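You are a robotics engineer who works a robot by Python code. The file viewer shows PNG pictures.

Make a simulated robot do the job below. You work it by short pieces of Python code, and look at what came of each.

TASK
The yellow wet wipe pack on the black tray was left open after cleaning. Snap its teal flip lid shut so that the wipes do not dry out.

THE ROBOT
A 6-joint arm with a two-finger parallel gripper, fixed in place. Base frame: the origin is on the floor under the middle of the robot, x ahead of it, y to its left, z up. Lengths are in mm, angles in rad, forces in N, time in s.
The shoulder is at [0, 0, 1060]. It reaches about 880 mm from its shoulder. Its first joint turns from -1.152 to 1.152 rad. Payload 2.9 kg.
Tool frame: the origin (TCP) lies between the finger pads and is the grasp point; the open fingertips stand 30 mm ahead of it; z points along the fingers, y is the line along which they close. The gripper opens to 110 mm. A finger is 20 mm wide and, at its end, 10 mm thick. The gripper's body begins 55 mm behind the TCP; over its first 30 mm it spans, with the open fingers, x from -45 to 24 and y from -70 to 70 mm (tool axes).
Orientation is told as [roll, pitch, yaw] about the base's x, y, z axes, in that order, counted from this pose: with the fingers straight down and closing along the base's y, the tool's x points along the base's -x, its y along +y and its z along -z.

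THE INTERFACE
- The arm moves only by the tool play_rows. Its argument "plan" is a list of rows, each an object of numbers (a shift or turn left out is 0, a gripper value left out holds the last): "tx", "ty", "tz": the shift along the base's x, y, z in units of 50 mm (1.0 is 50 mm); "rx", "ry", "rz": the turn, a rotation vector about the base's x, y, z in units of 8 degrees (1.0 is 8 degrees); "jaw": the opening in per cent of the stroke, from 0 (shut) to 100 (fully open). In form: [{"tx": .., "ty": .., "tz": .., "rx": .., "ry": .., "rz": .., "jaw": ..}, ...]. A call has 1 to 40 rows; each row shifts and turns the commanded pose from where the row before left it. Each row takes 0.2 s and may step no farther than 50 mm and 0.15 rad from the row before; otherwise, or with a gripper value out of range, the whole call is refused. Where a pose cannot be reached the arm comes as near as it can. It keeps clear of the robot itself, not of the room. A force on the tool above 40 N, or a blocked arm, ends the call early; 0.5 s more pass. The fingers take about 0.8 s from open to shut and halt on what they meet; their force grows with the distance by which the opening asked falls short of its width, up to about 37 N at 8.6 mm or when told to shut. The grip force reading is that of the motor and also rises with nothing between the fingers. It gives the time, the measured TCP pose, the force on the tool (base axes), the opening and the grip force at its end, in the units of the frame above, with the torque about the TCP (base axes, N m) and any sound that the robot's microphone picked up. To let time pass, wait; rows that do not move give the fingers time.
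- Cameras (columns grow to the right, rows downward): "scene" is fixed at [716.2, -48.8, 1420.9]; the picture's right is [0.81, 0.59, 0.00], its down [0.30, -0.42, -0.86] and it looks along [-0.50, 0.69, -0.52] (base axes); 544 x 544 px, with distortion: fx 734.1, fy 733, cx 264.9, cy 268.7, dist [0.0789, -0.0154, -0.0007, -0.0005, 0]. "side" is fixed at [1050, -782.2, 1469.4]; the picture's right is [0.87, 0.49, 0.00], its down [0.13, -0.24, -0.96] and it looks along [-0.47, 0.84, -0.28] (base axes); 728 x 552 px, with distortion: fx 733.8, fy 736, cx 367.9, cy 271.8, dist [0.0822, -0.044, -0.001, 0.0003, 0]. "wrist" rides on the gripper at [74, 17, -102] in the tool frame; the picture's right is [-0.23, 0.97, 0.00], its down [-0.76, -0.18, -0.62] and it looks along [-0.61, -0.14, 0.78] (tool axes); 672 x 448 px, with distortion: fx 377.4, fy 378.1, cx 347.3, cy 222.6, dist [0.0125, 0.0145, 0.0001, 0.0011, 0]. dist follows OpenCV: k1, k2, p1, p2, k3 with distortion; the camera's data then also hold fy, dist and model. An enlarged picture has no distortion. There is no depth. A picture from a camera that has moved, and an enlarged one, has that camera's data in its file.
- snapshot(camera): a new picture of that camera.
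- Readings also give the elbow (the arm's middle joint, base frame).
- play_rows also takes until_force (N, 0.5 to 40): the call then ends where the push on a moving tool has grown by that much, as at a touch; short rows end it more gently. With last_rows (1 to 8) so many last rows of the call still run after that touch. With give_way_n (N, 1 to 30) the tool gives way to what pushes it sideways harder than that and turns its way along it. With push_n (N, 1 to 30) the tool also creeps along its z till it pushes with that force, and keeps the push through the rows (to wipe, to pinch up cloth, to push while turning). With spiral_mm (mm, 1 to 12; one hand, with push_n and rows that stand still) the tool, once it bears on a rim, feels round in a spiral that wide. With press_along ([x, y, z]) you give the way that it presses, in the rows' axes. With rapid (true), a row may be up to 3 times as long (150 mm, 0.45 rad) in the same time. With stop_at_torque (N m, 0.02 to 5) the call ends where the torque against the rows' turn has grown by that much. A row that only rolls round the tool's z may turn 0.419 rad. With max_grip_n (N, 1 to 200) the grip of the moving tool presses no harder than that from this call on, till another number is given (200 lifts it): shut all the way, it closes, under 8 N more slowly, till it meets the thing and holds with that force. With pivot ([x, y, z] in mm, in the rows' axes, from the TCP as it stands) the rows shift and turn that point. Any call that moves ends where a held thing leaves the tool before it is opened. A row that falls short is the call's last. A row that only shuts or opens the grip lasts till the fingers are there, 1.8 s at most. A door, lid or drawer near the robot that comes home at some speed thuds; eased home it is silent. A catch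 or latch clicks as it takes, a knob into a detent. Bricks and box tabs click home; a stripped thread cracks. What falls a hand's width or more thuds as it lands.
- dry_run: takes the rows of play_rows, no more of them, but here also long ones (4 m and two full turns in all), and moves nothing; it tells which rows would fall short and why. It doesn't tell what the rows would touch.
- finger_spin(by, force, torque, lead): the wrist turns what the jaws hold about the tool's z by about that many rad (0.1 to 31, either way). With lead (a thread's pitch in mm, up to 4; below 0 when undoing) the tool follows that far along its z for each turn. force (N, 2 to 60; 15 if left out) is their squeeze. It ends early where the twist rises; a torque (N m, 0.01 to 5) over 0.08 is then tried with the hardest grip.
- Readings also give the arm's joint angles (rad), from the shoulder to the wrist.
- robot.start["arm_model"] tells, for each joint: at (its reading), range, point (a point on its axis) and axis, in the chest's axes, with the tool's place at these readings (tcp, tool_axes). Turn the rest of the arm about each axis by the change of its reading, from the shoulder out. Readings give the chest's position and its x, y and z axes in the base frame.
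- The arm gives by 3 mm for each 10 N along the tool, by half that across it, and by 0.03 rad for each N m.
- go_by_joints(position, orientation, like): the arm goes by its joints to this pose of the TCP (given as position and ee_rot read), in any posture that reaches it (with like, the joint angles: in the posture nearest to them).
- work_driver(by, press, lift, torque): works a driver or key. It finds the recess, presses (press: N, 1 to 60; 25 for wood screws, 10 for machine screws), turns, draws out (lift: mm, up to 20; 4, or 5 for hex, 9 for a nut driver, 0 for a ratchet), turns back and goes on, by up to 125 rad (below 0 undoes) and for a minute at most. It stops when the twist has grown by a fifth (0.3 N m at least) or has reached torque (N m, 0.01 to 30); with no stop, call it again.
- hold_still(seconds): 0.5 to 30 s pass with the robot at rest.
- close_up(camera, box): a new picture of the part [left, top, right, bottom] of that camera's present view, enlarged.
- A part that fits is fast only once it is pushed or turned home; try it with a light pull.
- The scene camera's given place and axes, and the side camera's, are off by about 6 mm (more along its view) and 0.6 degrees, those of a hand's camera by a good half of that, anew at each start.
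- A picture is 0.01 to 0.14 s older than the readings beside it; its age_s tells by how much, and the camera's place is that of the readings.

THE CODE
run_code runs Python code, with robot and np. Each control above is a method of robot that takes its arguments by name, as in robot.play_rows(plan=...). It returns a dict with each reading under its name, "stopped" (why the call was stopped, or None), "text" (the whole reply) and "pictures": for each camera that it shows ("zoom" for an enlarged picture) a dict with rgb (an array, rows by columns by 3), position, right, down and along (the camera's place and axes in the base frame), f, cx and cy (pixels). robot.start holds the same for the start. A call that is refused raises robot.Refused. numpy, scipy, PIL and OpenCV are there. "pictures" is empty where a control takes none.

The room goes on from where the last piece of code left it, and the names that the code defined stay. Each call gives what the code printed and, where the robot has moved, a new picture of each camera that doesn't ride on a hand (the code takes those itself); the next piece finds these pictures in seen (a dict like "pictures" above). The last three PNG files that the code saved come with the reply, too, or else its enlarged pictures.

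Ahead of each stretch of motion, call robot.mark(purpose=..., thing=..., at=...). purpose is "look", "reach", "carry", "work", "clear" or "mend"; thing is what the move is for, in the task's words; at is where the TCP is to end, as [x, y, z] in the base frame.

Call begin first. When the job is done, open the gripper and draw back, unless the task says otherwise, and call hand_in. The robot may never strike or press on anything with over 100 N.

Request:
begin()

```text
The code runs in /workdir/runs/start0.
time: 0.0
position: [302.2, 234.3, 1075.3]
ee_rot: [0.0, 0.001, 0.0]
contact_force: [0.3, 0.0, -0.8]
wrist_torque: [0.01, 0.01, 0.0]
opening: 109.9
finger_force: 0.1
joint angles: [-0.661, 0.197, 0.0, 1.918, 0.0, 1.026, 0.661]
elbow: [79.8, 61.0, 1416.6]
chest position: [0.1, -0.1, 1059.8]
chest axes: [[1.0, 0.0, 0.0], [0.0, 1.0, 0.0], [0.0, 0.0, 1.0]]
at 0 s; pictures: scene, side
```

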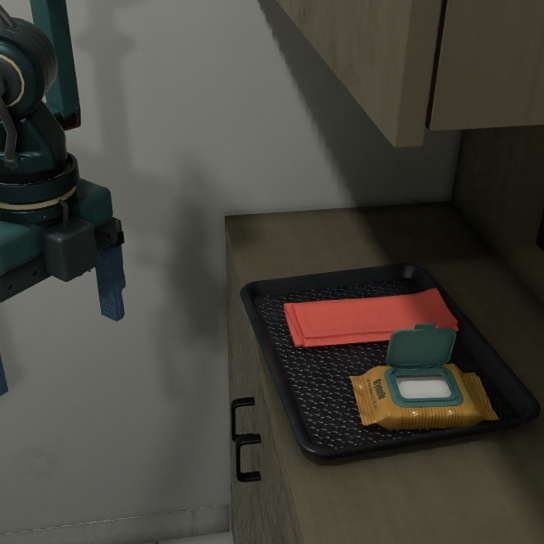

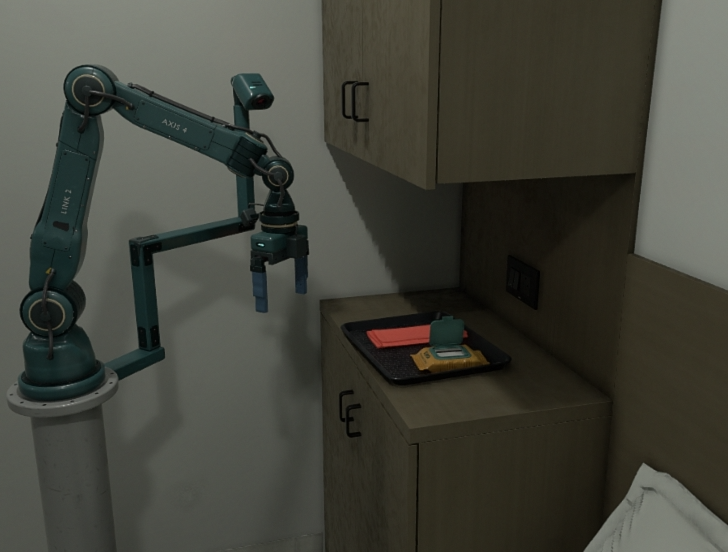

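```python
print(robot.start['text'])
print(robot.start['arm_model'])
for k,v in robot.start['pictures'].items():
    print(k,{a:b for a,b in v.items() if a!='rgb'})
z1=robot.close_up(camera='scene',box=[340,300,510,470])
z2=robot.close_up(camera='side',box=[395,295,505,395])
w=robot.snapshot(camera='wrist')
from PIL import Image
for n,z in (('z1',z1),('z2',z2),('w',w)):
    for k,v in z['pictures'].items():
        print(n,k,v['rgb'].shape,{a:b for a,b in v.items() if a!='rgb'})
        Image.fromarray(v['rgb']).save(n+'.png')
```

```text
time: 0.0
position: [302.2, 234.3, 1075.3]
ee_rot: [0.0, 0.001, 0.0]
contact_force: [0.3, 0.0, -0.8]
wrist_torque: [0.01, 0.01, 0.0]
opening: 109.9
finger_force: 0.1
joint angles: [-0.661, 0.197, 0.0, 1.918, 0.0, 1.026, 0.661]
elbow: [79.8, 61.0, 1416.6]
chest position: [0.1, -0.1, 1059.8]
chest axes: [[1.0, 0.0, 0.0], [0.0, 1.0, 0.0], [0.0, 0.0, 1.0]]
{'at': [-0.66096, 0.19775, 0.0, 1.91794, 0.0, 1.0259, 0.66096], 'range': [[-1.11701, 1.11701], [-1.46608, 2.05949], [0.0, 0.0], [0.03491, 2.56563], [-1.46608, 1.46608], [-2.00713, 2.00713], [-3.00197, 3.00197]], 'point': [[0.0, 0.0, -119.0], [0.0, 0.0, 0.0], [17.1, 13.3, 108.0], [79.5, 61.8, 354.3], [261.6, 203.4, 248.5], [302.5, 235.3, 217.1], [302.5, 235.3, 151.1]], 'axis': [[0.0, 0.0, -1.0], [-0.6139, 0.7894, 0.0], [0.0, 0.0, 0.0], [-0.6139, 0.7894, 0.0], [-0.4091, -0.3181, -0.8552], [-0.6139, 0.7894, 0.0], [0.0, 0.0001, -1.0]], 'slides': [False, False, False, False, False, False, False], 'tcp': [302.5, 235.3, 16.1], 'tool_axes': [[-1.0, 0.0, 0.0], [0.0, 1.0, 0.0001], [0.0, 0.0001, -1.0]]}
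scene {'position': array([ 716.2,  -48.8, 1420.9]), 'right': array([0.808 , 0.5892, 0.    ]), 'down': array([ 0.3047, -0.4179, -0.8558]), 'along': array([-0.5043,  0.6915, -0.5172]), 'f': 734.1, 'cx': 264.9, 'cy': 268.7, 'fy': 733.0, 'dist': array([ 0.0789, -0.0154, -0.0007, -0.0005,  0.    ]), 'model': 'radial', 'age_s': 0.036}
wrist {'position': array([ 227.6,  253.3, 1177.5]), 'right': array([0.2266, 0.9739, 0.001 ]), 'down': array([ 0.7618, -0.1778,  0.6229]), 'along': array([ 0.6068, -0.1405, -0.7823]), 'f': 377.4, 'cx': 347.3, 'cy': 222.6, 'fy': 378.1, 'dist': array([0.0125, 0.0145, 0.0001, 0.0011, 0.    ]), 'model': 'radial', 'age_s': 0.025}
side {'position': array([1050. , -782.2, 1469.4]), 'right': array([0.8741, 0.4858, 0.    ]), 'down': array([ 0.1346, -0.2422, -0.9608]), 'along': array([-0.4668,  0.8398, -0.2771]), 'f': 733.8, 'cx': 367.9, 'cy': 271.8, 'fy': 736.0, 'dist': array([ 0.0822, -0.044 , -0.001 ,  0.0003,  0.    ]), 'model': 'radial', 'age_s': 0.095}
z1 zoom (544, 544, 3) {'position': array([ 716.2,  -48.8, 1420.9]), 'right': array([0.808 , 0.5892, 0.    ]), 'down': array([ 0.3047, -0.4179, -0.8558]), 'along': array([-0.5043,  0.6915, -0.5172]), 'f': 2359.4, 'cx': -238.9, 'cy': -100.2, 'age_s': 0.036}
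z2 zoom (549, 728, 3) {'position': array([1050. , -782.2, 1469.4]), 'right': array([0.8741, 0.4858, 0.    ]), 'down': array([ 0.1346, -0.2422, -0.9608]), 'along': array([-0.4668,  0.8398, -0.2771]), 'f': 4051.1, 'cx': -88.1, 'cy': -127.6, 'age_s': 0.095}
w wrist (448, 672, 3) {'position': array([ 227.6,  253.3, 1177.5]), 'right': array([0.2266, 0.9739, 0.001 ]), 'down': array([ 0.7618, -0.1778,  0.6229]), 'along': array([ 0.6068, -0.1405, -0.7823]), 'f': 377.4, 'cx': 347.3, 'cy': 222.6, 'fy': 378.1, 'dist': array([0.0125, 0.0145, 0.0001, 0.0011, 0.    ]), 'model': 'radial', 'age_s': 0.025}
at 0 s; pictures: z1.png, z2.png, w.png
```

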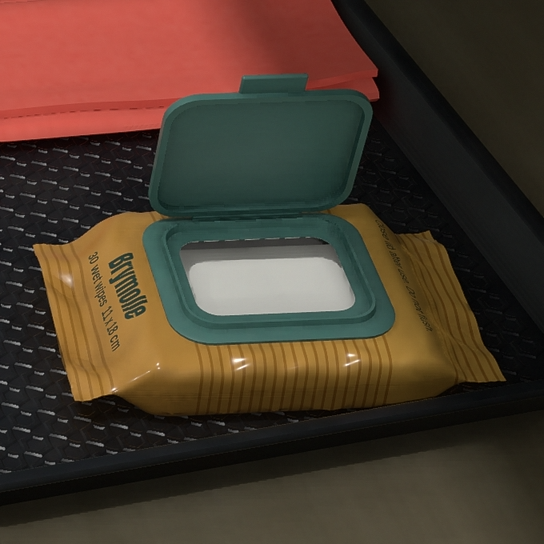

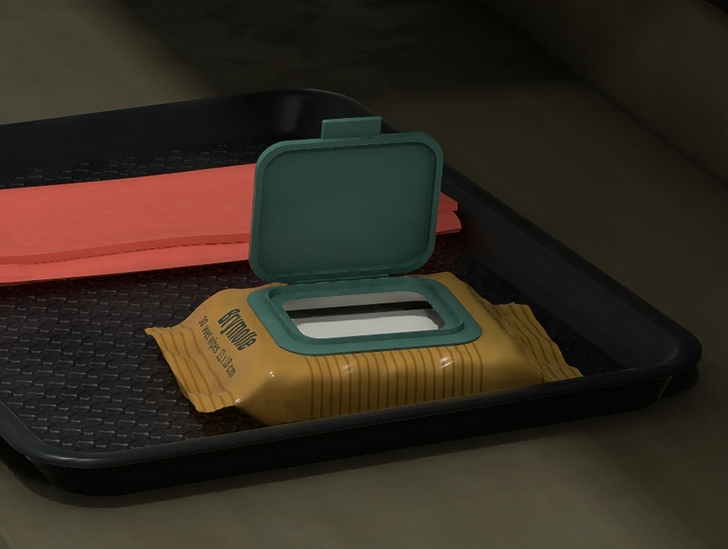

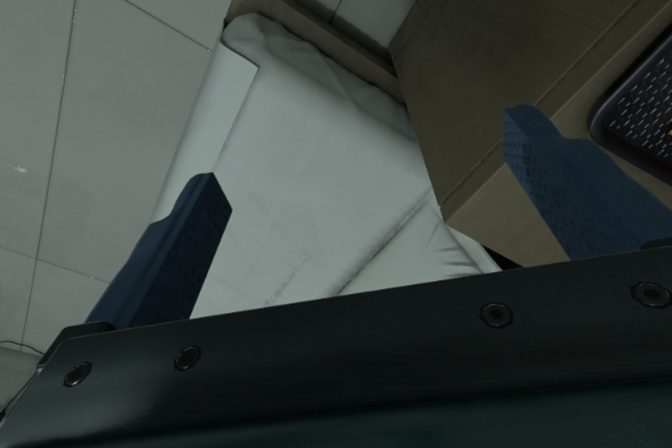

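```python
import cv2
def ray(c,u,v):
    fx=c['f'];fy=c.get('fy',fx)
    if 'dist' in c:
        K=np.array([[fx,0,c['cx']],[0,fy,c['cy']],[0,0,1]])
        x,y=cv2.undistortPoints(np.array([[[u,v]]],float),K,np.array(c['dist']))[0,0]
    else:
        x=(u-c['cx'])/fx;y=(v-c['cy'])/fy
    d=c['along']+x*c['right']+y*c['down']
    return np.array(c['position'],float),d/np.linalg.norm(d)
def tri(*rs):
    A=np.zeros((3,3));b=np.zeros(3)
    for p,d in rs:
        M=np.eye(3)-np.outer(d,d);A+=M;b+=M@p
    X=np.linalg.solve(A,b)
    return X,[round(float(np.linalg.norm(np.cross(X-p,d))),1) for p,d in rs]
def proj(c,X):
    X=np.asarray(X,float)-c['position']
    x=X@c['right']/(X@c['along']);y=X@c['down']/(X@c['along'])
    if 'dist' in c:
        k1,k2,p1,p2,k3=c['dist'];r2=x*x+y*y
        f=1+k1*r2+k2*r2*r2+k3*r2**3
        x,y=x*f+2*p1*x*y+p2*(r2+2*x*x),y*f+p1*(r2+2*y*y)+2*p2*x*y
    return np.stack([c['cx']+c['f']*x,c['cy']+c.get('fy',c['f'])*y],-1)
np.set_printoptions(precision=2,suppress=True)
Z1=z1['pictures']['zoom'];Z2=z2['pictures']['zoom']
S=robot.start['pictures']['scene'];D=robot.start['pictures']['side']
pts={'tabL':((243,76),(323,120)),'tabR':((307,74),(381,117)),'tabLb':((239,93),(321,138)),'tabRb':((304,91),(380,134)),
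'hingeL':((193,217),(288,283)),'hingeR':((303,213),(389,277)),'packBL':((33,245),(145,329)),'packFL':((76,401),(200,412)),'packFR':((505,380),(583,376)),'packBR':((430,232),(527,304))}
for k,(a,b) in pts.items():
    print(k,*tri(ray(Z1,*a),ray(Z2,*b)))
for k,(a,b) in {'counterBL':((225,216),(320,300)),'counterBR':((451,201),(461,287)),'cab':((421,145),(434,189)),'finger':((117,320),(303,293))}.items():
    print(k,*tri(ray(S,*a),ray(D,*b)))
z3=robot.close_up(camera='scene',box=[0,200,200,400])
z4=robot.close_up(camera='side',box=[225,205,345,325])
z5=robot.close_up(camera='side',box=[290,120,640,470])
for n,z in (('z3',z3),('z4',z4),('z5',z5)):
    Image.fromarray(z['pictures']['zoom']['rgb']).save(n+'.png')
```

```text
tabL [456.35 606.84 934.75] [5.6, 5.6]
tabR [473.61 623.62 933.48] [5.8, 5.8]
tabLb [455.81 606.56 927.26] [5.6, 5.6]
tabRb [473.86 622.52 926.77] [5.9, 5.9]
hingeL [442.38 609.8  862.5 ] [5.3, 5.3]
hingeR [473.54 639.44 860.34] [5.3, 5.3]
packBL [393.1  579.5  844.47] [6.0, 6.0]
packFL [448.02 515.01 844.56] [5.7, 5.7]
packFR [564.66 615.63 844.38] [5.8, 5.8]
packBR [511.41 687.32 838.24] [8.9, 8.9]
counterBL [ -2.08 828.2  839.19] [6.5, 6.5]
counterBR [ 281.95 1140.04  830.27] [9.8, 9.8]
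cab [ 555.9   327.06 1262.97] [2.6, 2.6]
finger [ 310.02  296.15 1054.5 ] [2.6, 2.6]
at 0 s; pictures: z3.png, z4.png, z5.png
```

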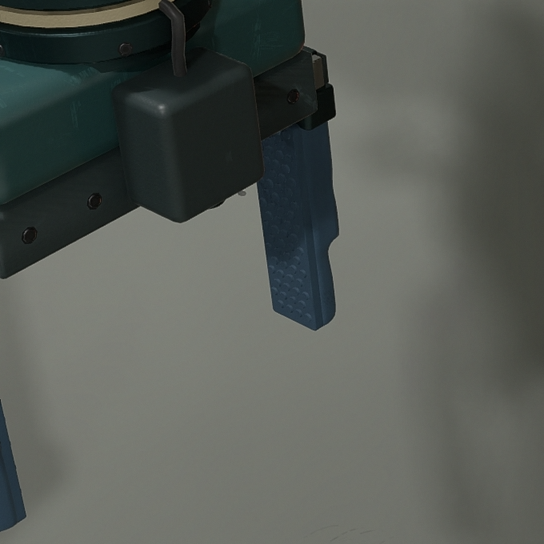

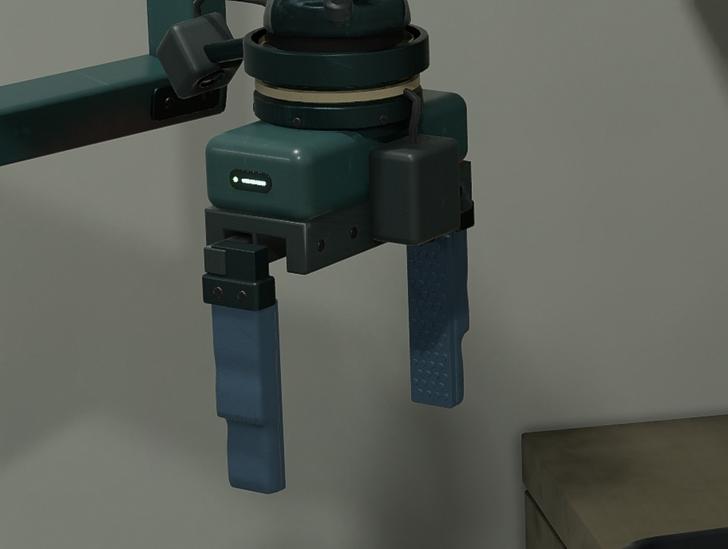

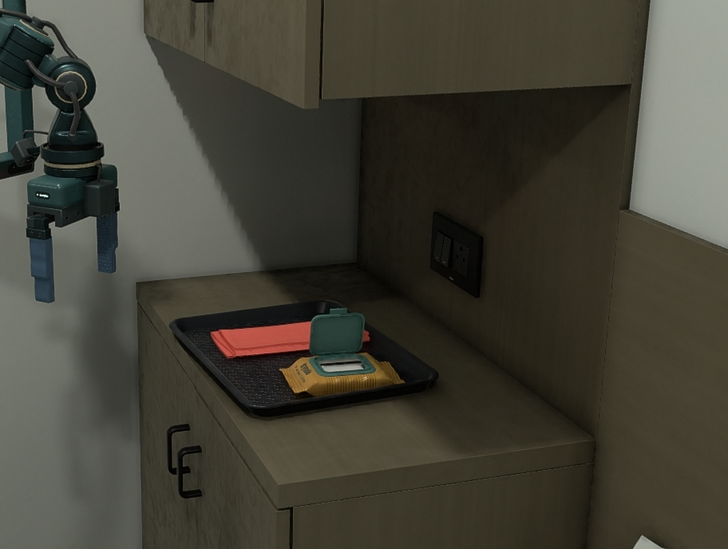

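```python
Z3=z3['pictures']['zoom'];Z4=z4['pictures']['zoom'];Z5=z5['pictures']['zoom']
T=np.array([302.2,234.3,1075.3])
for d in [(-10,55,-30),(10,55,-30),(10,65,-30),(-10,-65,-30),(10,-65,-30),(10,-55,-30)]:
    print(d,proj(Z3,T+d),proj(Z4,T+d))
print('shoulder',proj(D,[0,0,1060]),'elbow',proj(D,[79.8,61,1416.6]),'wrist',proj(D,[302.5,235.3,1277]),'scenecam',proj(D,S['position']))
def onz(c,u,v,z):
    p,d=ray(c,u,v);return p+d*(z-p[2])/d[2]
for z in (810,830,850):
    print(z,[onz(Z5,*q,z) for q in [(136,283),(358,264),(277,485),(594,440)]])
    print('  ',[onz(S,*q,z) for q in [(225,216),(451,201)]])
a=robot.close_up(camera='scene',box=[378,318,470,410])
b=robot.close_up(camera='side',box=[388,292,510,384])
c=robot.close_up(camera='side',box=[0,40,400,440])
for n,z in (('a',a),('b',b),('c',c)):
    im=Image.fromarray(z['pictures']['zoom']['rgb'])
    if n!='c': im=im.resize((im.width*2,im.height*2),Image.BICUBIC)
    im.save(n+'.png')
```

```text
(-10, 55, -30) [270.5  345.61] [394.93 418.46]
(10, 55, -30) [314.5  367.43] [435.8 425.9]
(10, 65, -30) [337.31 352.39] [449.64 419.2 ]
(-10, -65, -30) [-48.74 548.56] [212.62 504.52]
(10, -65, -30) [ -3.94 577.41] [255.41 513.19]
(10, -55, -30) [ 26.23 557.51] [271.54 505.39]
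shoulder [ 50.68 308.69] elbow [90.25 91.18] wrist [274.76 176.52] scenecam [428.51 105.99]
810 [array([-39.72, 893.6 , 810.  ]), array([ 267.29, 1195.88,  810.  ]), array([516.24, 334.7 , 810.  ]), array([818.11, 639.24, 810.  ])]
   [array([-47.97, 875.51, 810.  ]), array([ 258.65, 1174.64,  810.  ])]
830 [array([ -6.67, 842.77, 830.  ]), array([ 291.03, 1135.89,  830.  ]), array([532.43, 300.82, 830.  ]), array([825.14, 596.13, 830.  ])]
   [array([-22.96, 845.25, 830.  ]), array([ 273.63, 1134.59,  830.  ])]
850 [array([ 26.39, 791.94, 850.  ]), array([ 314.77, 1075.89,  850.  ]), array([548.62, 266.95, 850.  ]), array([832.17, 553.02, 850.  ])]
   [array([  2.06, 814.99, 850.  ]), array([ 288.61, 1094.53,  850.  ])]
at 0 s; pictures: a.png, b.png, c.png
```

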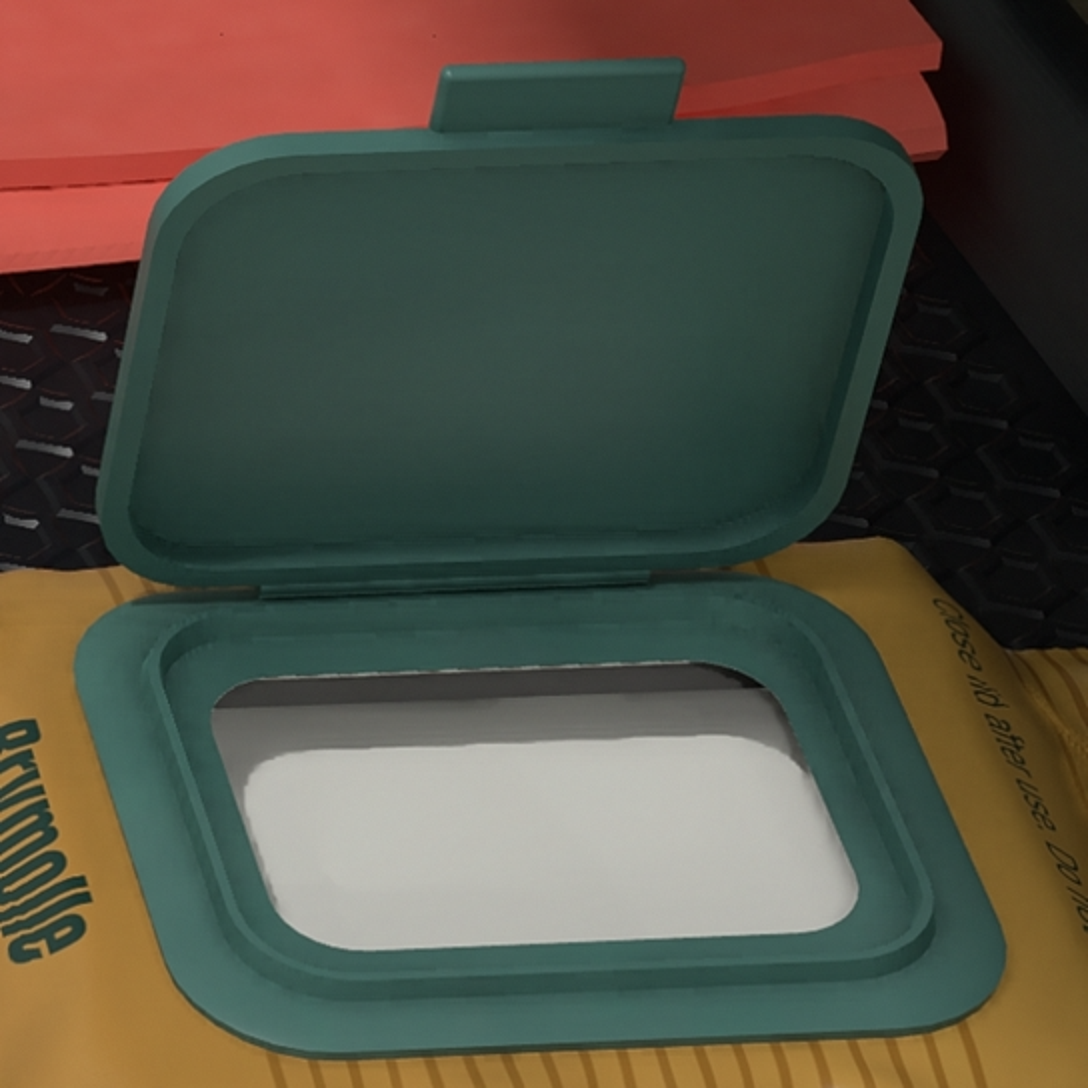

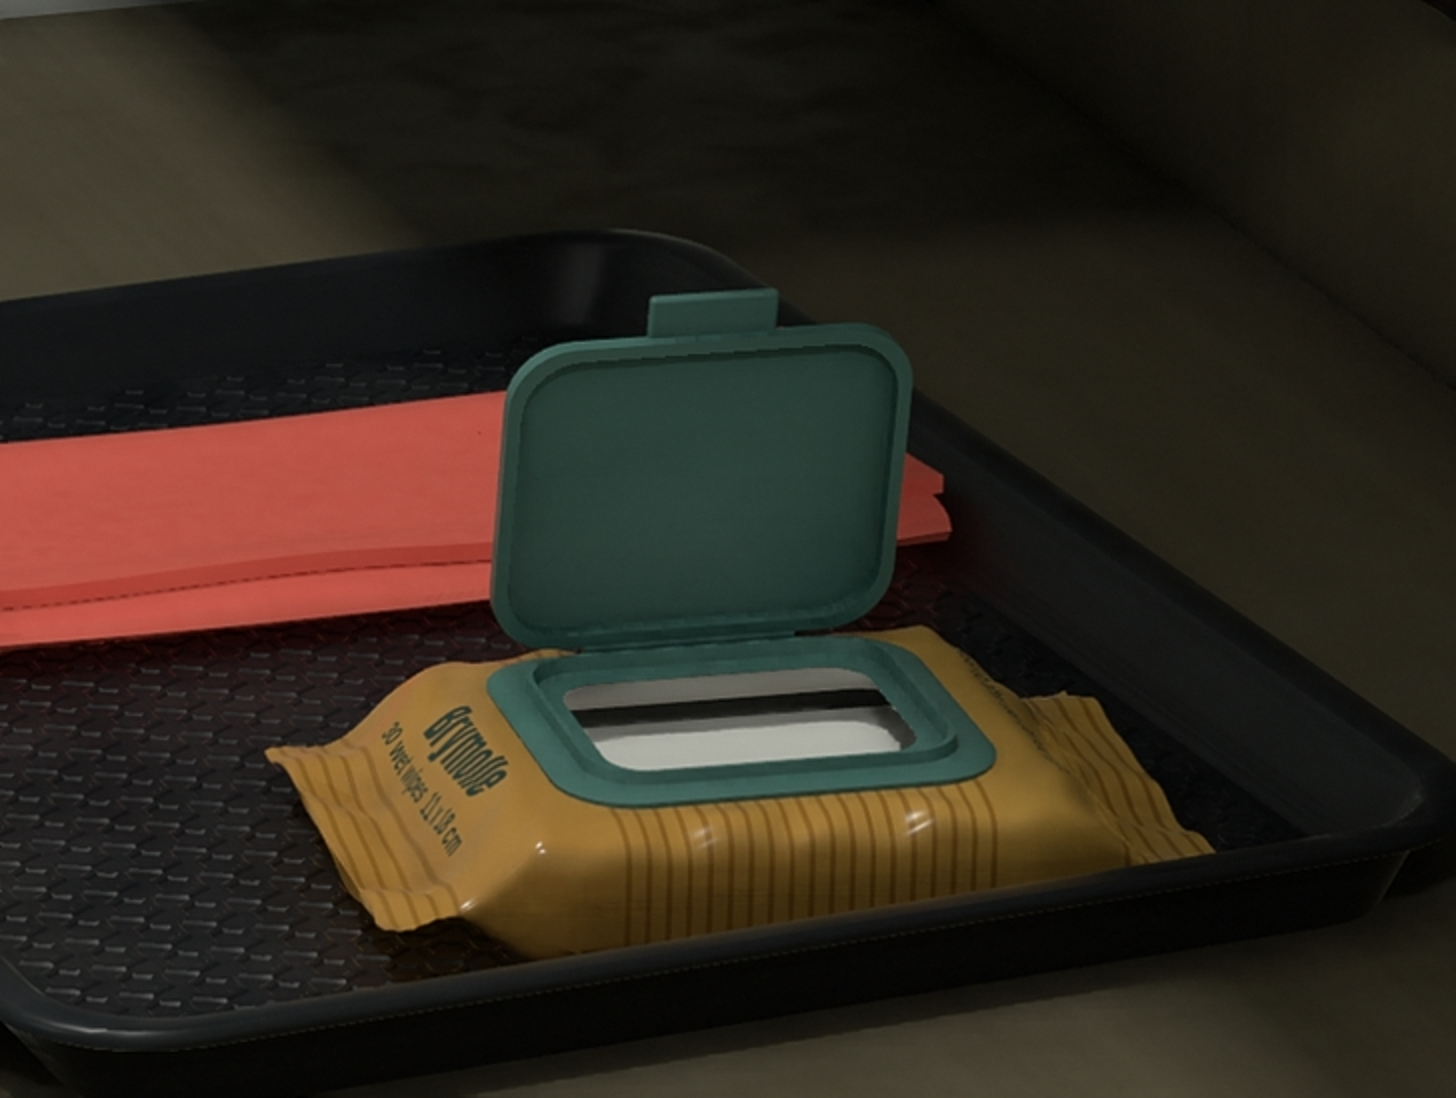

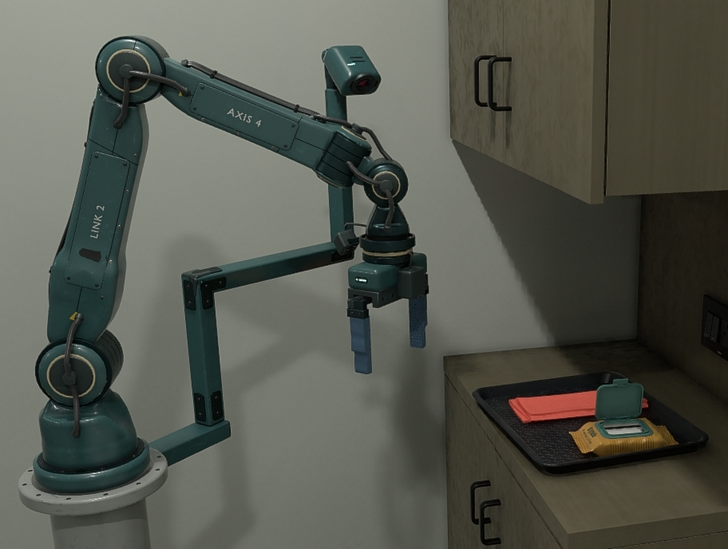

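```python
from scipy.spatial.transform import Rotation as Rot
ZA=a['pictures']['zoom'];ZB=b['pictures']['zoom'];ZC=c['pictures']['zoom']
print('post',tri(ray(S,72,122),ray(D,249,224)))
R0=np.diag([-1.,1,-1])
def Rt(rpy): return Rot.from_euler('xyz',rpy).as_matrix()@R0
def rows_from(P,Rs,p0,r0,jaw=None):
    rows=[];p=np.array(p0,float);r=r0
    for q,R in zip(P,Rs):
        d=(q-p)/50;w=np.degrees(Rot.from_matrix(R@r.T).as_rotvec())/8
        row=dict(tx=float(d[0]),ty=float(d[1]),tz=float(d[2]),rx=float(w[0]),ry=float(w[1]),rz=float(w[2]))
        if jaw is not None: row['jaw']=jaw
        rows.append(row);p=q;r=R
    return rows
Rw=Rt([0,np.radians(-40),np.radians(44)])
print(Rw)
p0=np.array([302.2,234.3,1075.3]);p1=np.array([375,595,992.])
N=14
t=np.arange(1,N+1)/N;s=(1-np.cos(np.pi*t))/2
cp=np.array([315,480,1050.])
P=[(1-u)**2*p0+2*u*(1-u)*cp+u*u*p1 for u in s]
rv=Rot.from_matrix(Rw@R0.T).as_rotvec()
Rs=[Rot.from_rotvec(rv*u).as_matrix()@R0 for u in s]
rows=rows_from(P,Rs,p0,R0,jaw=0)
for q,R,r in zip(P,Rs,rows):
    wv=q-201*R[:,2]
    print(q,'wrist',wv,'depth',round(wv[:2]@[.707,.707]),round(50*np.linalg.norm([r['tx'],r['ty'],r['tz']]),1),round(np.radians(8)*np.linalg.norm([r['rx'],r['ry'],r['rz']]),3))
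print(robot.dry_run(plan=rows)['text'])
```

```text
post (array([  34.33,  497.32, 1115.4 ]), [0.2, 0.2])
[[-0.55 -0.69  0.46]
 [-0.53  0.72  0.45]
 [-0.64  0.   -0.77]]
[ 302.53  240.44 1074.66] wrist [ 300.86  239.76 1275.65] depth 382 6.2 0.013
[ 303.58  258.31 1072.71] wrist [ 297.04  255.53 1273.59] depth 391 18.0 0.038
[ 305.55  286.35 1069.39] wrist [ 291.28  279.91 1269.78] depth 404 28.3 0.061
[ 308.69  322.18 1064.62] wrist [ 284.46  310.37 1263.8 ] depth 421 36.3 0.081
[ 313.23  362.92 1058.36] wrist [ 277.61  344.   1255.27] depth 439 41.5 0.097
[ 319.28  405.58 1050.69] wrist [ 271.8   377.89 1244.03] depth 459 43.8 0.108
[ 326.8   447.32 1041.82] wrist [ 267.9   409.58 1230.26] depth 479 43.3 0.114
[ 335.48  485.84 1032.15] wrist [ 266.43  437.32 1214.58] depth 498 40.6 0.114
[ 344.81  519.42 1022.21] wrist [ 267.4   460.13 1197.98] depth 514 36.2 0.108
[ 354.08  547.07 1012.68] wrist [ 270.31  477.77 1181.74] depth 529 30.7 0.097
[ 362.47  568.36 1004.26] wrist [ 274.27  490.52 1167.25] depth 541 24.4 0.081
[369.17 583.29 997.66] wrist [ 278.19  498.96 1155.81] depth 549 17.7 0.061
[373.5  592.1  993.45] wrist [ 281.03  503.72 1148.49] depth 555 10.7 0.038
[375. 595. 992.] wrist [ 282.06  505.25 1145.97] depth 557 3.6 0.013
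every row is in reach
at 0 s; pictures: scene, side
```

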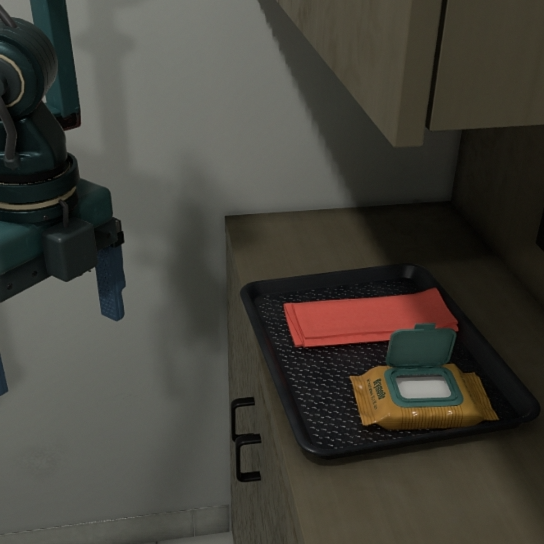

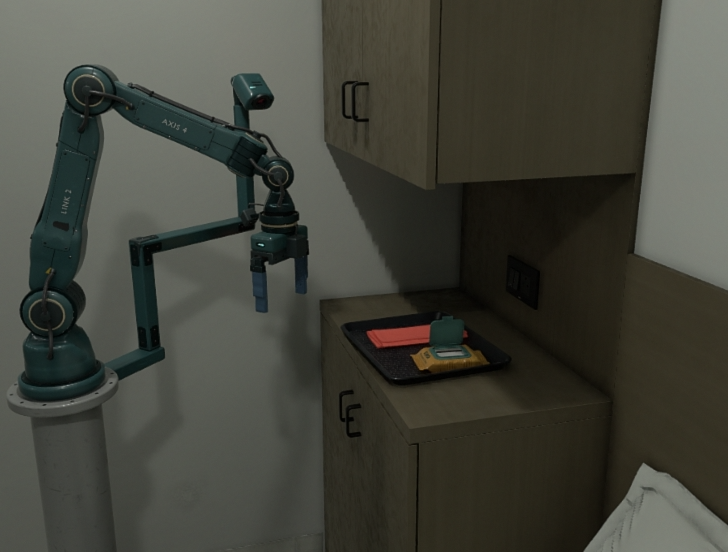

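```python
Rw=Rt([0,np.radians(-40),np.radians(45)])
p1=np.array([376,588,995.])
P=[(1-u)**2*p0+2*u*(1-u)*cp+u*u*p1 for u in s]
rv=Rot.from_matrix(Rw@R0.T).as_rotvec()
Rs=[Rot.from_rotvec(rv*u).as_matrix()@R0 for u in s]
rows=rows_from(P,Rs,p0,R0,jaw=0)
robot.mark(purpose='reach',thing='teal flip lid of the wet wipe pack',at=p1.tolist())
r1=robot.play_rows(plan=rows)
cmd=p1.copy()
print(r1['text'])
W1=robot.snapshot(camera='wrist')['pictures']['wrist']
Image.fromarray(W1['rgb']).resize((1344,896),Image.BICUBIC).save('w.png')
print({k:v for k,v in W1.items() if k!='rgb'})
```

```text
time: 3.4
position: [376.6, 588.9, 997.0]
ee_rot: [0.005, -0.7, 0.785]
contact_force: [0.4, -0.5, 0.7]
wrist_torque: [0.01, -0.02, 0.0]
opening: 0.0
finger_force: 28.0
joint angles: [-1.068, 0.831, 0.0, 1.279, 0.187, 0.346, 0.155]
elbow: [139.2, 253.2, 1285.5]
joints allow a turn about the tool's z of: [2.793, -3.142]
chest position: [0.1, -0.1, 1059.8]
chest axes: [[1.0, 0.0, 0.0], [0.0, 1.0, 0.0], [0.0, 0.0, 1.0]]
{'position': array([ 277.4,  514.7, 1027.3]), 'right': array([-0.57,  0.81,  0.15]), 'down': array([0.26, 0.  , 0.97]), 'along': array([ 0.78,  0.59, -0.21]), 'f': 377.4, 'cx': 347.3, 'cy': 222.6, 'fy': 378.1, 'dist': array([0.01, 0.01, 0.  , 0.  , 0.  ]), 'model': 'radial', 'age_s': 0.04}
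at 3 s; pictures: scene, side, w.png
```

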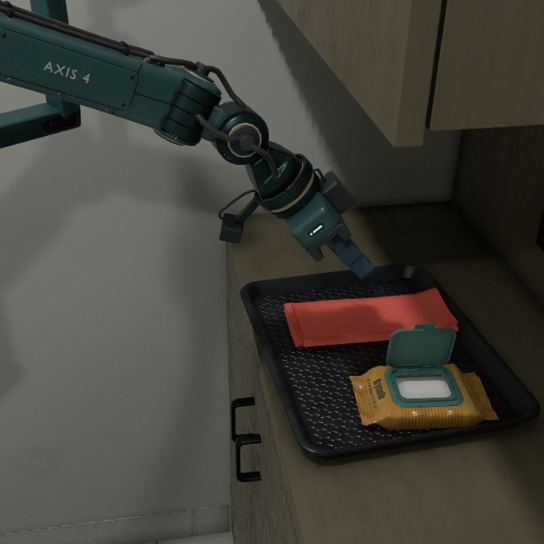

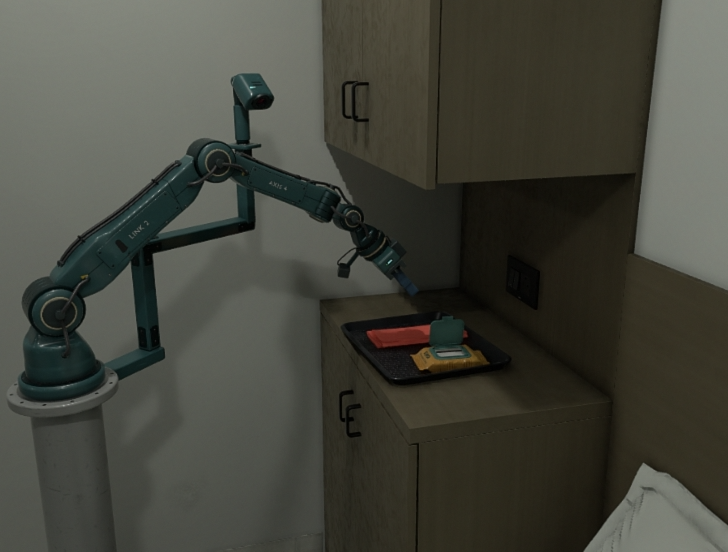

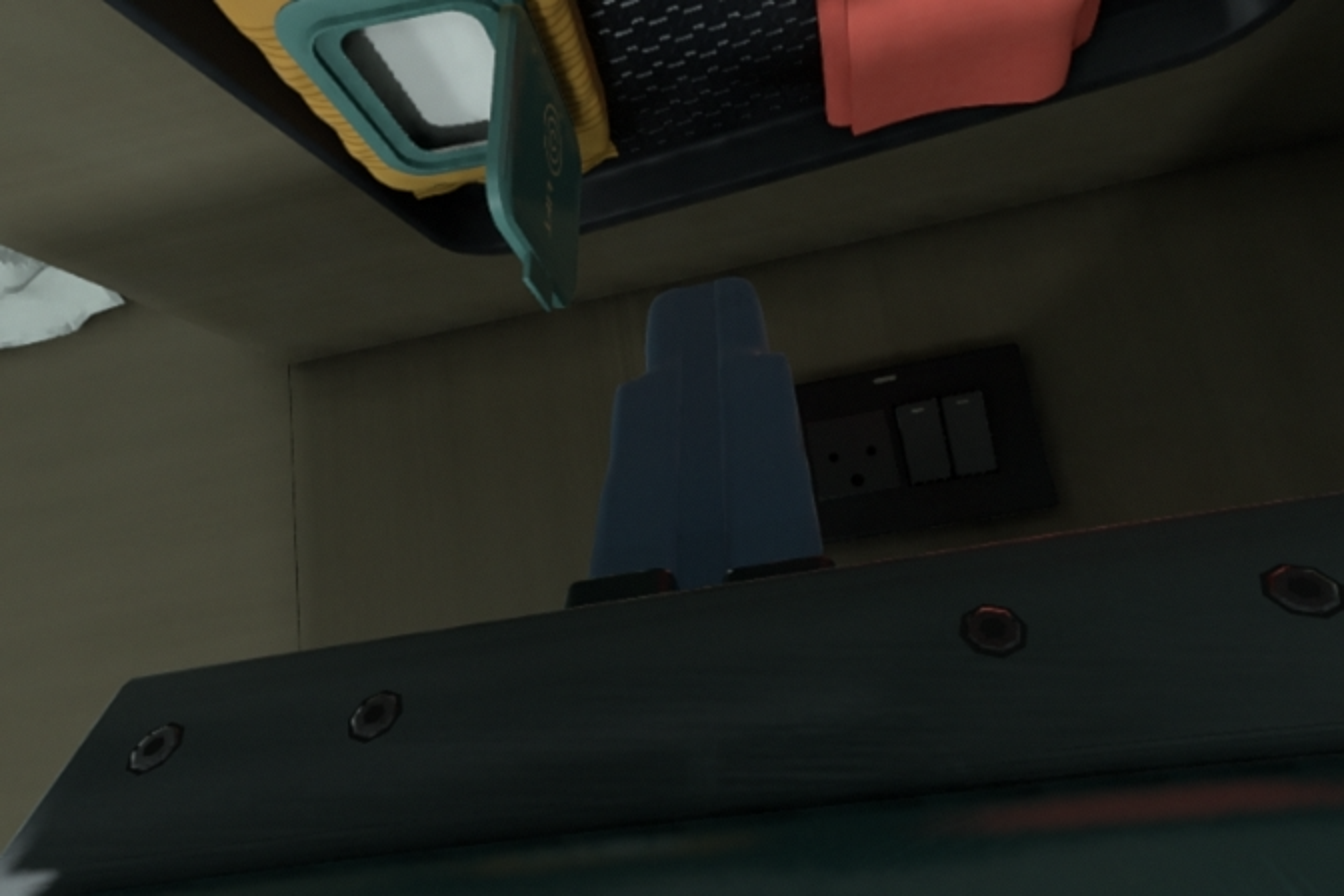

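```python
ZW=robot.close_up(camera='wrist',box=[100,0,352,168])['pictures']['zoom']
ZS=robot.close_up(camera='scene',box=[290,195,385,290])['pictures']['zoom']
ZD=robot.close_up(camera='side',box=[325,220,447,312])['pictures']['zoom']
def save(c,n,k=2,g=0.7):
    im=(255*(c['rgb']/255.)**g).astype(np.uint8)
    im=Image.fromarray(im);im=im.resize((im.width*k,im.height*k),Image.BICUBIC);im.save(n)
save(ZW,'a.png');save(ZS,'b.png');save(ZD,'c.png')
T1=np.array(r1['position']);R1=Rt(r1['ee_rot'])
for d in [(10,-10,30),(-10,-10,30),(10,0,30),(-10,0,30),(10,10,30),(-10,10,30)]:
    X=T1+R1@np.array(d,float)
    print(d,X,2*proj(ZS,X)+.5,2*proj(ZD,X)+.5,2*proj(W1,X)+.5)
```

```text
(10, -10, 30) [391.85 590.21 967.57] [ 859.27 1065.03] [1013.37  953.75] [629.97 300.88]
(-10, -10, 30) [402.67 601.02 980.46] [1017.68  943.04] [1093.83  879.46] [656.59 384.82]
(10, 0, 30) [384.75 597.26 967.61] [ 832.29 1011.92] [995.39 937.12] [680.06 290.18]
(-10, 0, 30) [395.58 608.07 980.5 ] [988.97 890.86] [1075.39  863.26] [703.05 375.72]
(10, 10, 30) [377.66 604.31 967.65] [805.84 959.86] [977.61 920.68] [731.17 279.24]
(-10, 10, 30) [388.48 615.12 980.54] [960.83 839.72] [1057.16  847.24] [750.38 366.44]
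at 3 s; pictures: a.png, b.png, c.png
```

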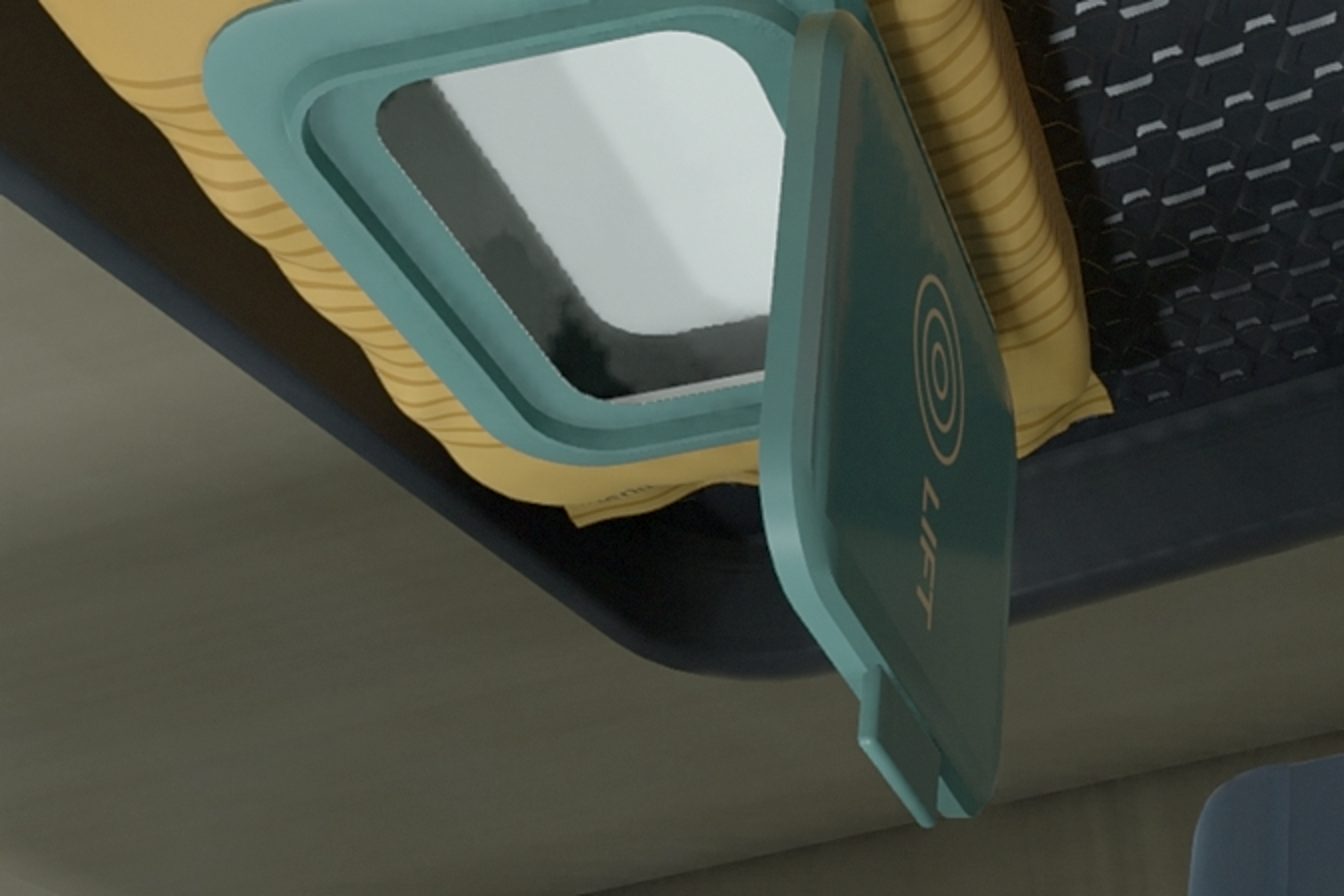

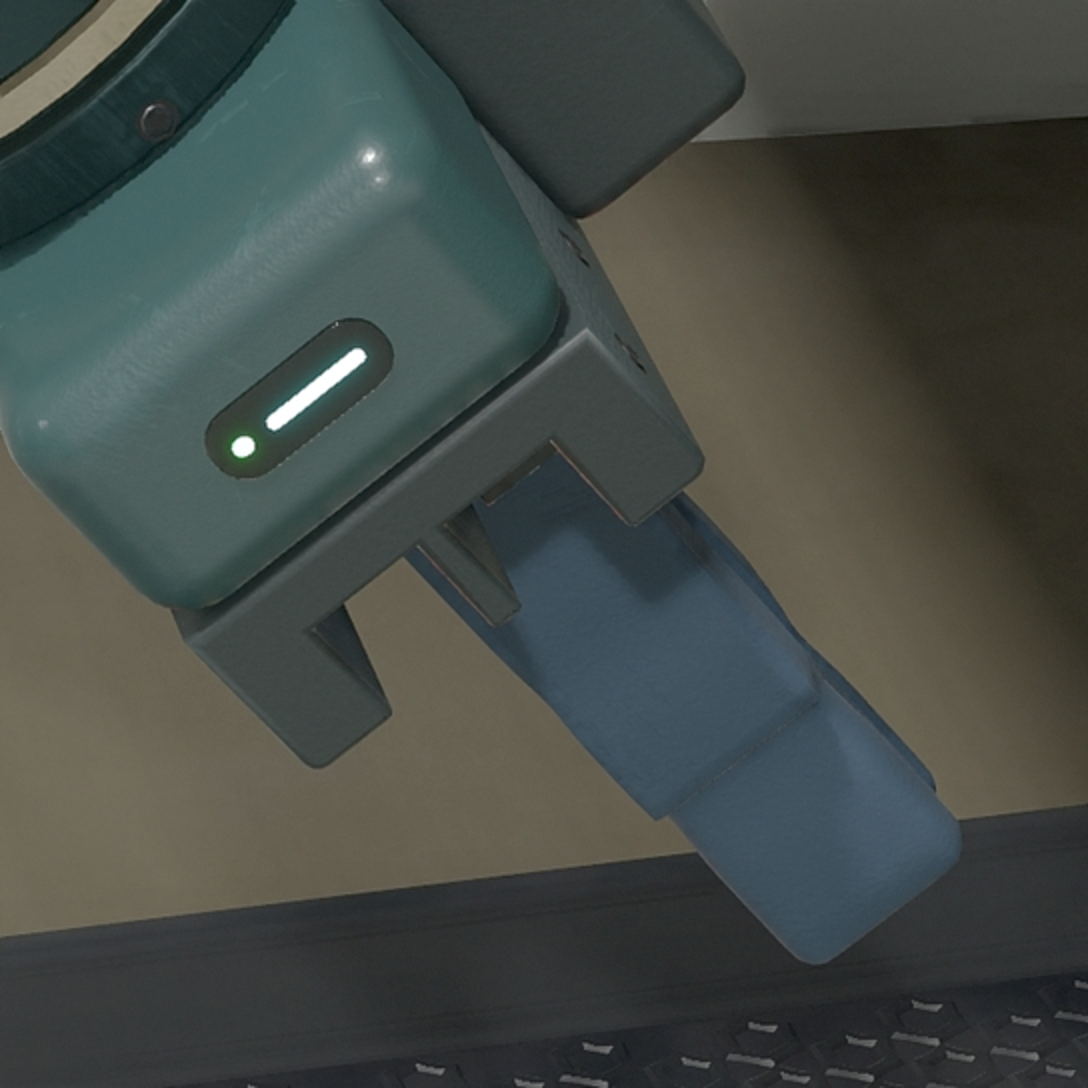

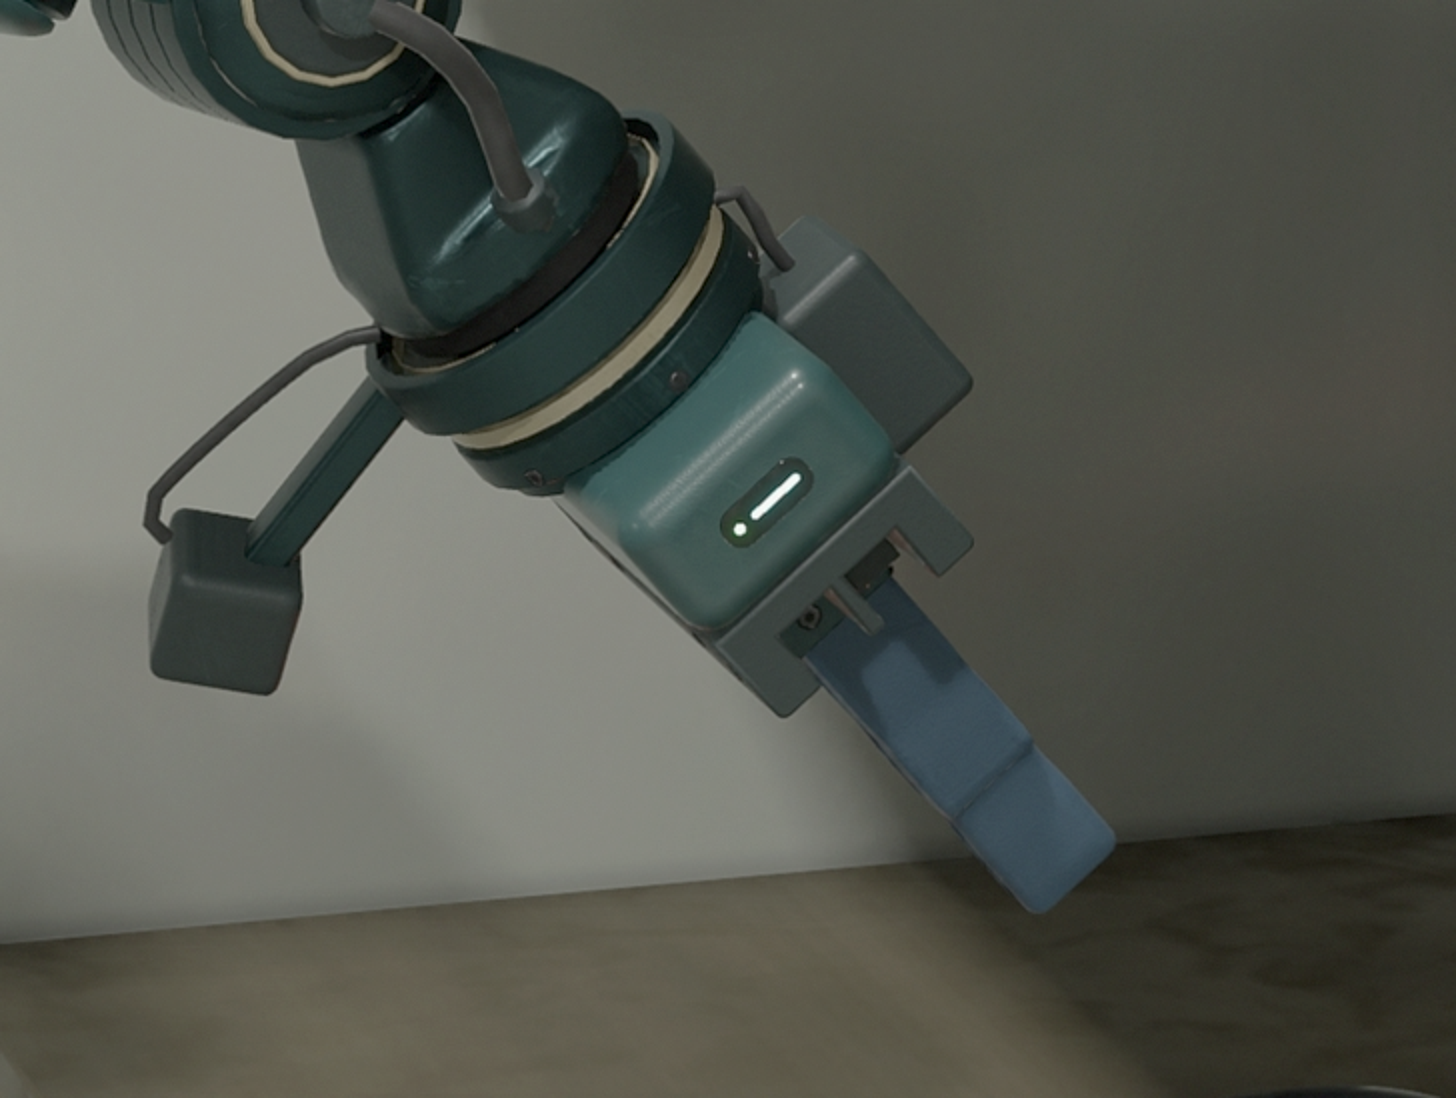

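```python
from scipy.optimize import least_squares
W0=w['pictures']['wrist']
T0=np.array([302.2,234.3,1075.3]);R00=Rt([0,0.001,0])
poses=[(T0,R00),(T1,R1)]
h=lambda u,v:((u-.5)/2,(v-.5)/2)
def corr(c,kind,x,pose=None):
    i={'s':0,'d':6,'w':12}[kind];dp=x[i:i+3];dr=x[i+3:i+6]
    if kind=='w':
        R=poses[pose][1];dp=R@dp;dr=R@dr
    Q=Rot.from_rotvec(np.radians(dr)).as_matrix()
    o=dict(c);o['position']=c['position']+dp
    for k in('right','down','along'):o[k]=Q@c[k]
    return o
# tool features: prior, sigma, obs (cam,kind,pose,uv,sigma px)
tf={'led':((6,-62,-92),(20,20,20),[(ZS,'s',1,h(243,446),1.5),(ZD,'d',1,h(740,529),1),(Z4,'d',0,(236,179),1.2)]),
'rail-':((-23,-62,-55),(1.5,20,1),[(ZS,'s',1,h(706,468),2),(ZD,'d',1,h(975,542),1.2),(Z4,'d',0,(304,274),1.5),(Z3,'s',0,(4,279),2)]),
'rail+':((23,-62,-55),(1.5,20,1),[(ZS,'s',1,h(317,772),2),(ZD,'d',1,h(783,719),1.2),(W1,'w',1,h(128,680),3)]),
'railu-':((-23,-62,-75),(1.5,20,20),[(ZS,'s',1,h(587,329),2),(ZD,'d',1,h(911,467),1.2),(Z4,'d',0,(304,226),1.5)]),
'railu+':((23,-62,-75),(1.5,20,20),[(ZS,'s',1,h(187,642),2),(ZD,'d',1,h(719,642),1.2),(Z4,'d',0,(206,209),1.5)]),
'tip+':((10,-7,30),(.7,2,1),[(ZS,'s',1,h(815,972),3),(ZD,'d',1,h(1037,918),2)]),
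'tip-':((-10,-7,30),(.7,2,1),[(ZS,'s',1,h(968,850),3),(ZD,'d',1,h(1120,843),2)]),
'tipc':((10,0,30),(.7,.5,1),[(W1,'w',1,h(701,283),1.5)]),
'f1':((-10,55,30),(1,1,1),[(Z3,'s',0,(316,331),2),(Z4,'d',0,(452,408),2),(W0,'w',0,(505,160),3)]),
'f2':((10,55,30),(1,1,1),[(Z3,'s',0,(274,310),2),(Z4,'d',0,(411,401),2),(W0,'w',0,(504,109),3)]),
'f3':((-10,-55,30),(1,1,1),[(Z3,'s',0,(26,517),3),(Z4,'d',0,(286,488),2),(W0,'w',0,(232,209),3)]),
'f4':((10,-55,30),(1,1,1),[(W0,'w',0,(213,172),3)])}
wf={'tabL':[(ZA,'s',1,h(443,68),2),(ZB,'d',1,h(651,297),1.5),(ZW,'w',1,h(866,742),2)],
'tabR':[(ZA,'s',1,h(685,59),2),(ZB,'d',1,h(778,289),1.5),(ZW,'w',1,h(928,828),2)],
'tabLb':[(ZA,'s',1,h(431,130),2),(ZB,'d',1,h(647,337),1.5),(ZW,'w',1,h(871,668),2)],
'packFR':[(Z1,'s',1,(505,380),2),(ZW,'w',1,h(578,527),2)],
'packBR':[(Z1,'s',1,(430,232),2),(ZW,'w',1,h(1113,412),2),(ZB,'d',1,h(1097,698),2)],
'packBL':[(Z1,'s',1,(33,245),2),(ZB,'d',1,h(265,749),2)],
'packFL':[(Z1,'s',1,(76,401),2),(ZB,'d',1,h(383,929),3)],
'hingeL':[(ZA,'s',1,h(260,592),3),(ZB,'d',1,h(580,650),4)],
'hingeR':[(ZA,'s',1,h(649,577),3),(ZB,'d',1,h(797,634),2)],
'cntFR':[(W1,'w',1,h(289,366),1.5),(Z5,'d',1,(594,440),2)],
'cntBL':[(S,'s',1,(225,216),1),(Z5,'d',1,(136,283),1.5)],
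'cntBR':[(S,'s',1,(451,201),1.5),(Z5,'d',1,(358,264),2)],
'cab':[(S,'s',1,(422,145),1.5),(Z5,'d',1,(318,108),1.5)]}
tk=list(tf);wk=list(wf)
x0=np.concatenate([np.zeros(18)]+[np.array(tf[k][0],float) for k in tk]+[tri(*[ray(o[0],*o[3]) for o in wf[k]])[0] for k in wk])
def res(x,verbose=False):
    r=[x[:18]/np.array([5,5,5,.5,.5,.5]*2+[3,3,3,.3,.3,.3])];i=18
    for k in tk:
        X=x[i:i+3];i+=3;r.append((X-tf[k][0])/np.array(tf[k][1]));e=[]
        for c_,kind,ps,uv,sg in tf[k][2]:
            d=proj(corr(c_,kind,x,ps),poses[ps][0]+poses[ps][1]@X)-uv;r.append(d/sg);e.append(d)
        if verbose:print(k,X,*e)
    for k in wk:
        X=x[i:i+3];i+=3;e=[]
        for c_,kind,ps,uv,sg in wf[k]:
            d=proj(corr(c_,kind,x,ps),X)-uv;r.append(d/sg);e.append(d)
        if verbose:print(k,X,*e)
    return np.concatenate(r)
sol=least_squares(res,x0,loss='soft_l1');xs=sol.x
print(xs[:18].reshape(3,6));_=res(xs,True)
```

```text
[[ 2.18 -9.9  -1.05  0.23 -0.77 -0.08]
 [ 0.1  -3.19 -1.42 -0.06 -0.22  0.22]
 [-1.62 -4.72  3.13 -0.02 -0.15  0.01]]
led [  7.05 -55.99 -88.07] [-0.16 -0.18] [-0.03 -0.17] [-0.24  0.56]
rail- [-22.24 -55.02 -55.57] [-0.27 -0.35] [0.19 0.25] [0.46 0.26] [-0.29  0.21]
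rail+ [ 23.15 -54.62 -55.16] [-0.48 -0.4 ] [0.5  0.08] [-0.32 -0.63]
railu- [-22.48 -54.2  -74.14] [0.26 1.12] [ 0.03 -0.21] [ 0.64 -0.83]
railu+ [ 23.05 -54.44 -74.4 ] [ 2.15 -0.86] [-1.01  0.42] [-0.59 -0.1 ]
tip+ [10.27 -7.67 30.28] [-1.52 -0.57] [ 1.89 -0.52]
tip- [-9.75 -7.39 30.15] [ 0.16 -0.33] [ 0.23 -0.4 ]
tipc [10.02 -0.06 30.  ] [ 0.19 -0.01]
f1 [-10.28  56.02  29.37] [0.32 0.57] [-0.6  -0.33] [-2.84 -1.26]
f2 [ 9.67 56.17 29.73] [-0.88  0.62] [-0.06 -0.14] [-0.28  0.  ]
f3 [ -9.85 -55.16  30.03] [ 1.83 -0.1 ] [-0.95  0.1 ] [0.15 1.04]
f4 [  9.72 -54.85  29.94] [-0.73 -0.78]
tabL [460.32 597.93 931.82] [-0.3   0.07] [0.2  0.14] [0.12 0.24]
tabR [478.54 613.1  931.95] [-0.23  0.63] [-0.03 -0.07] [0.42 0.55]
tabLb [459.55 599.   923.63] [-0.51 -0.51] [0.72 0.26] [-0.19 -0.13]
packFR [570.47 605.68 842.96] [ 0.05 -0.06] [-0.03 -0.05]
packBR [517.2  672.8  839.09] [4.2  1.17] [0.35 0.13] [-10.31  -0.42]
packBL [397.48 571.9  840.49] [-0.04 -0.01] [0.04 0.  ]
packFL [453.23 505.92 842.04] [-0.5  -0.06] [1.2  0.04]
hingeL [448.49 599.45 860.62] [-0.48 -0.03] [ 1.67 -0.04]
hingeR [479.47 625.44 860.81] [1.04 0.  ] [-0.87  0.08]
cntFR [822.67 591.19 827.07] [-0.11 -0.31] [ 0.24 -0.51]
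cntBL [-16.85 845.34 818.49] [-0.06 -0.03] [0.13 0.07]
cntBR [ 276.64 1152.48  815.62] [ 0.08 -0.  ] [-0.15  0.02]
cab [ 555.91  324.15 1258.31] [-0.14 -0.01] [ 0.26 -0.01]
at 3 s; pictures: none, as the robot has not moved
```

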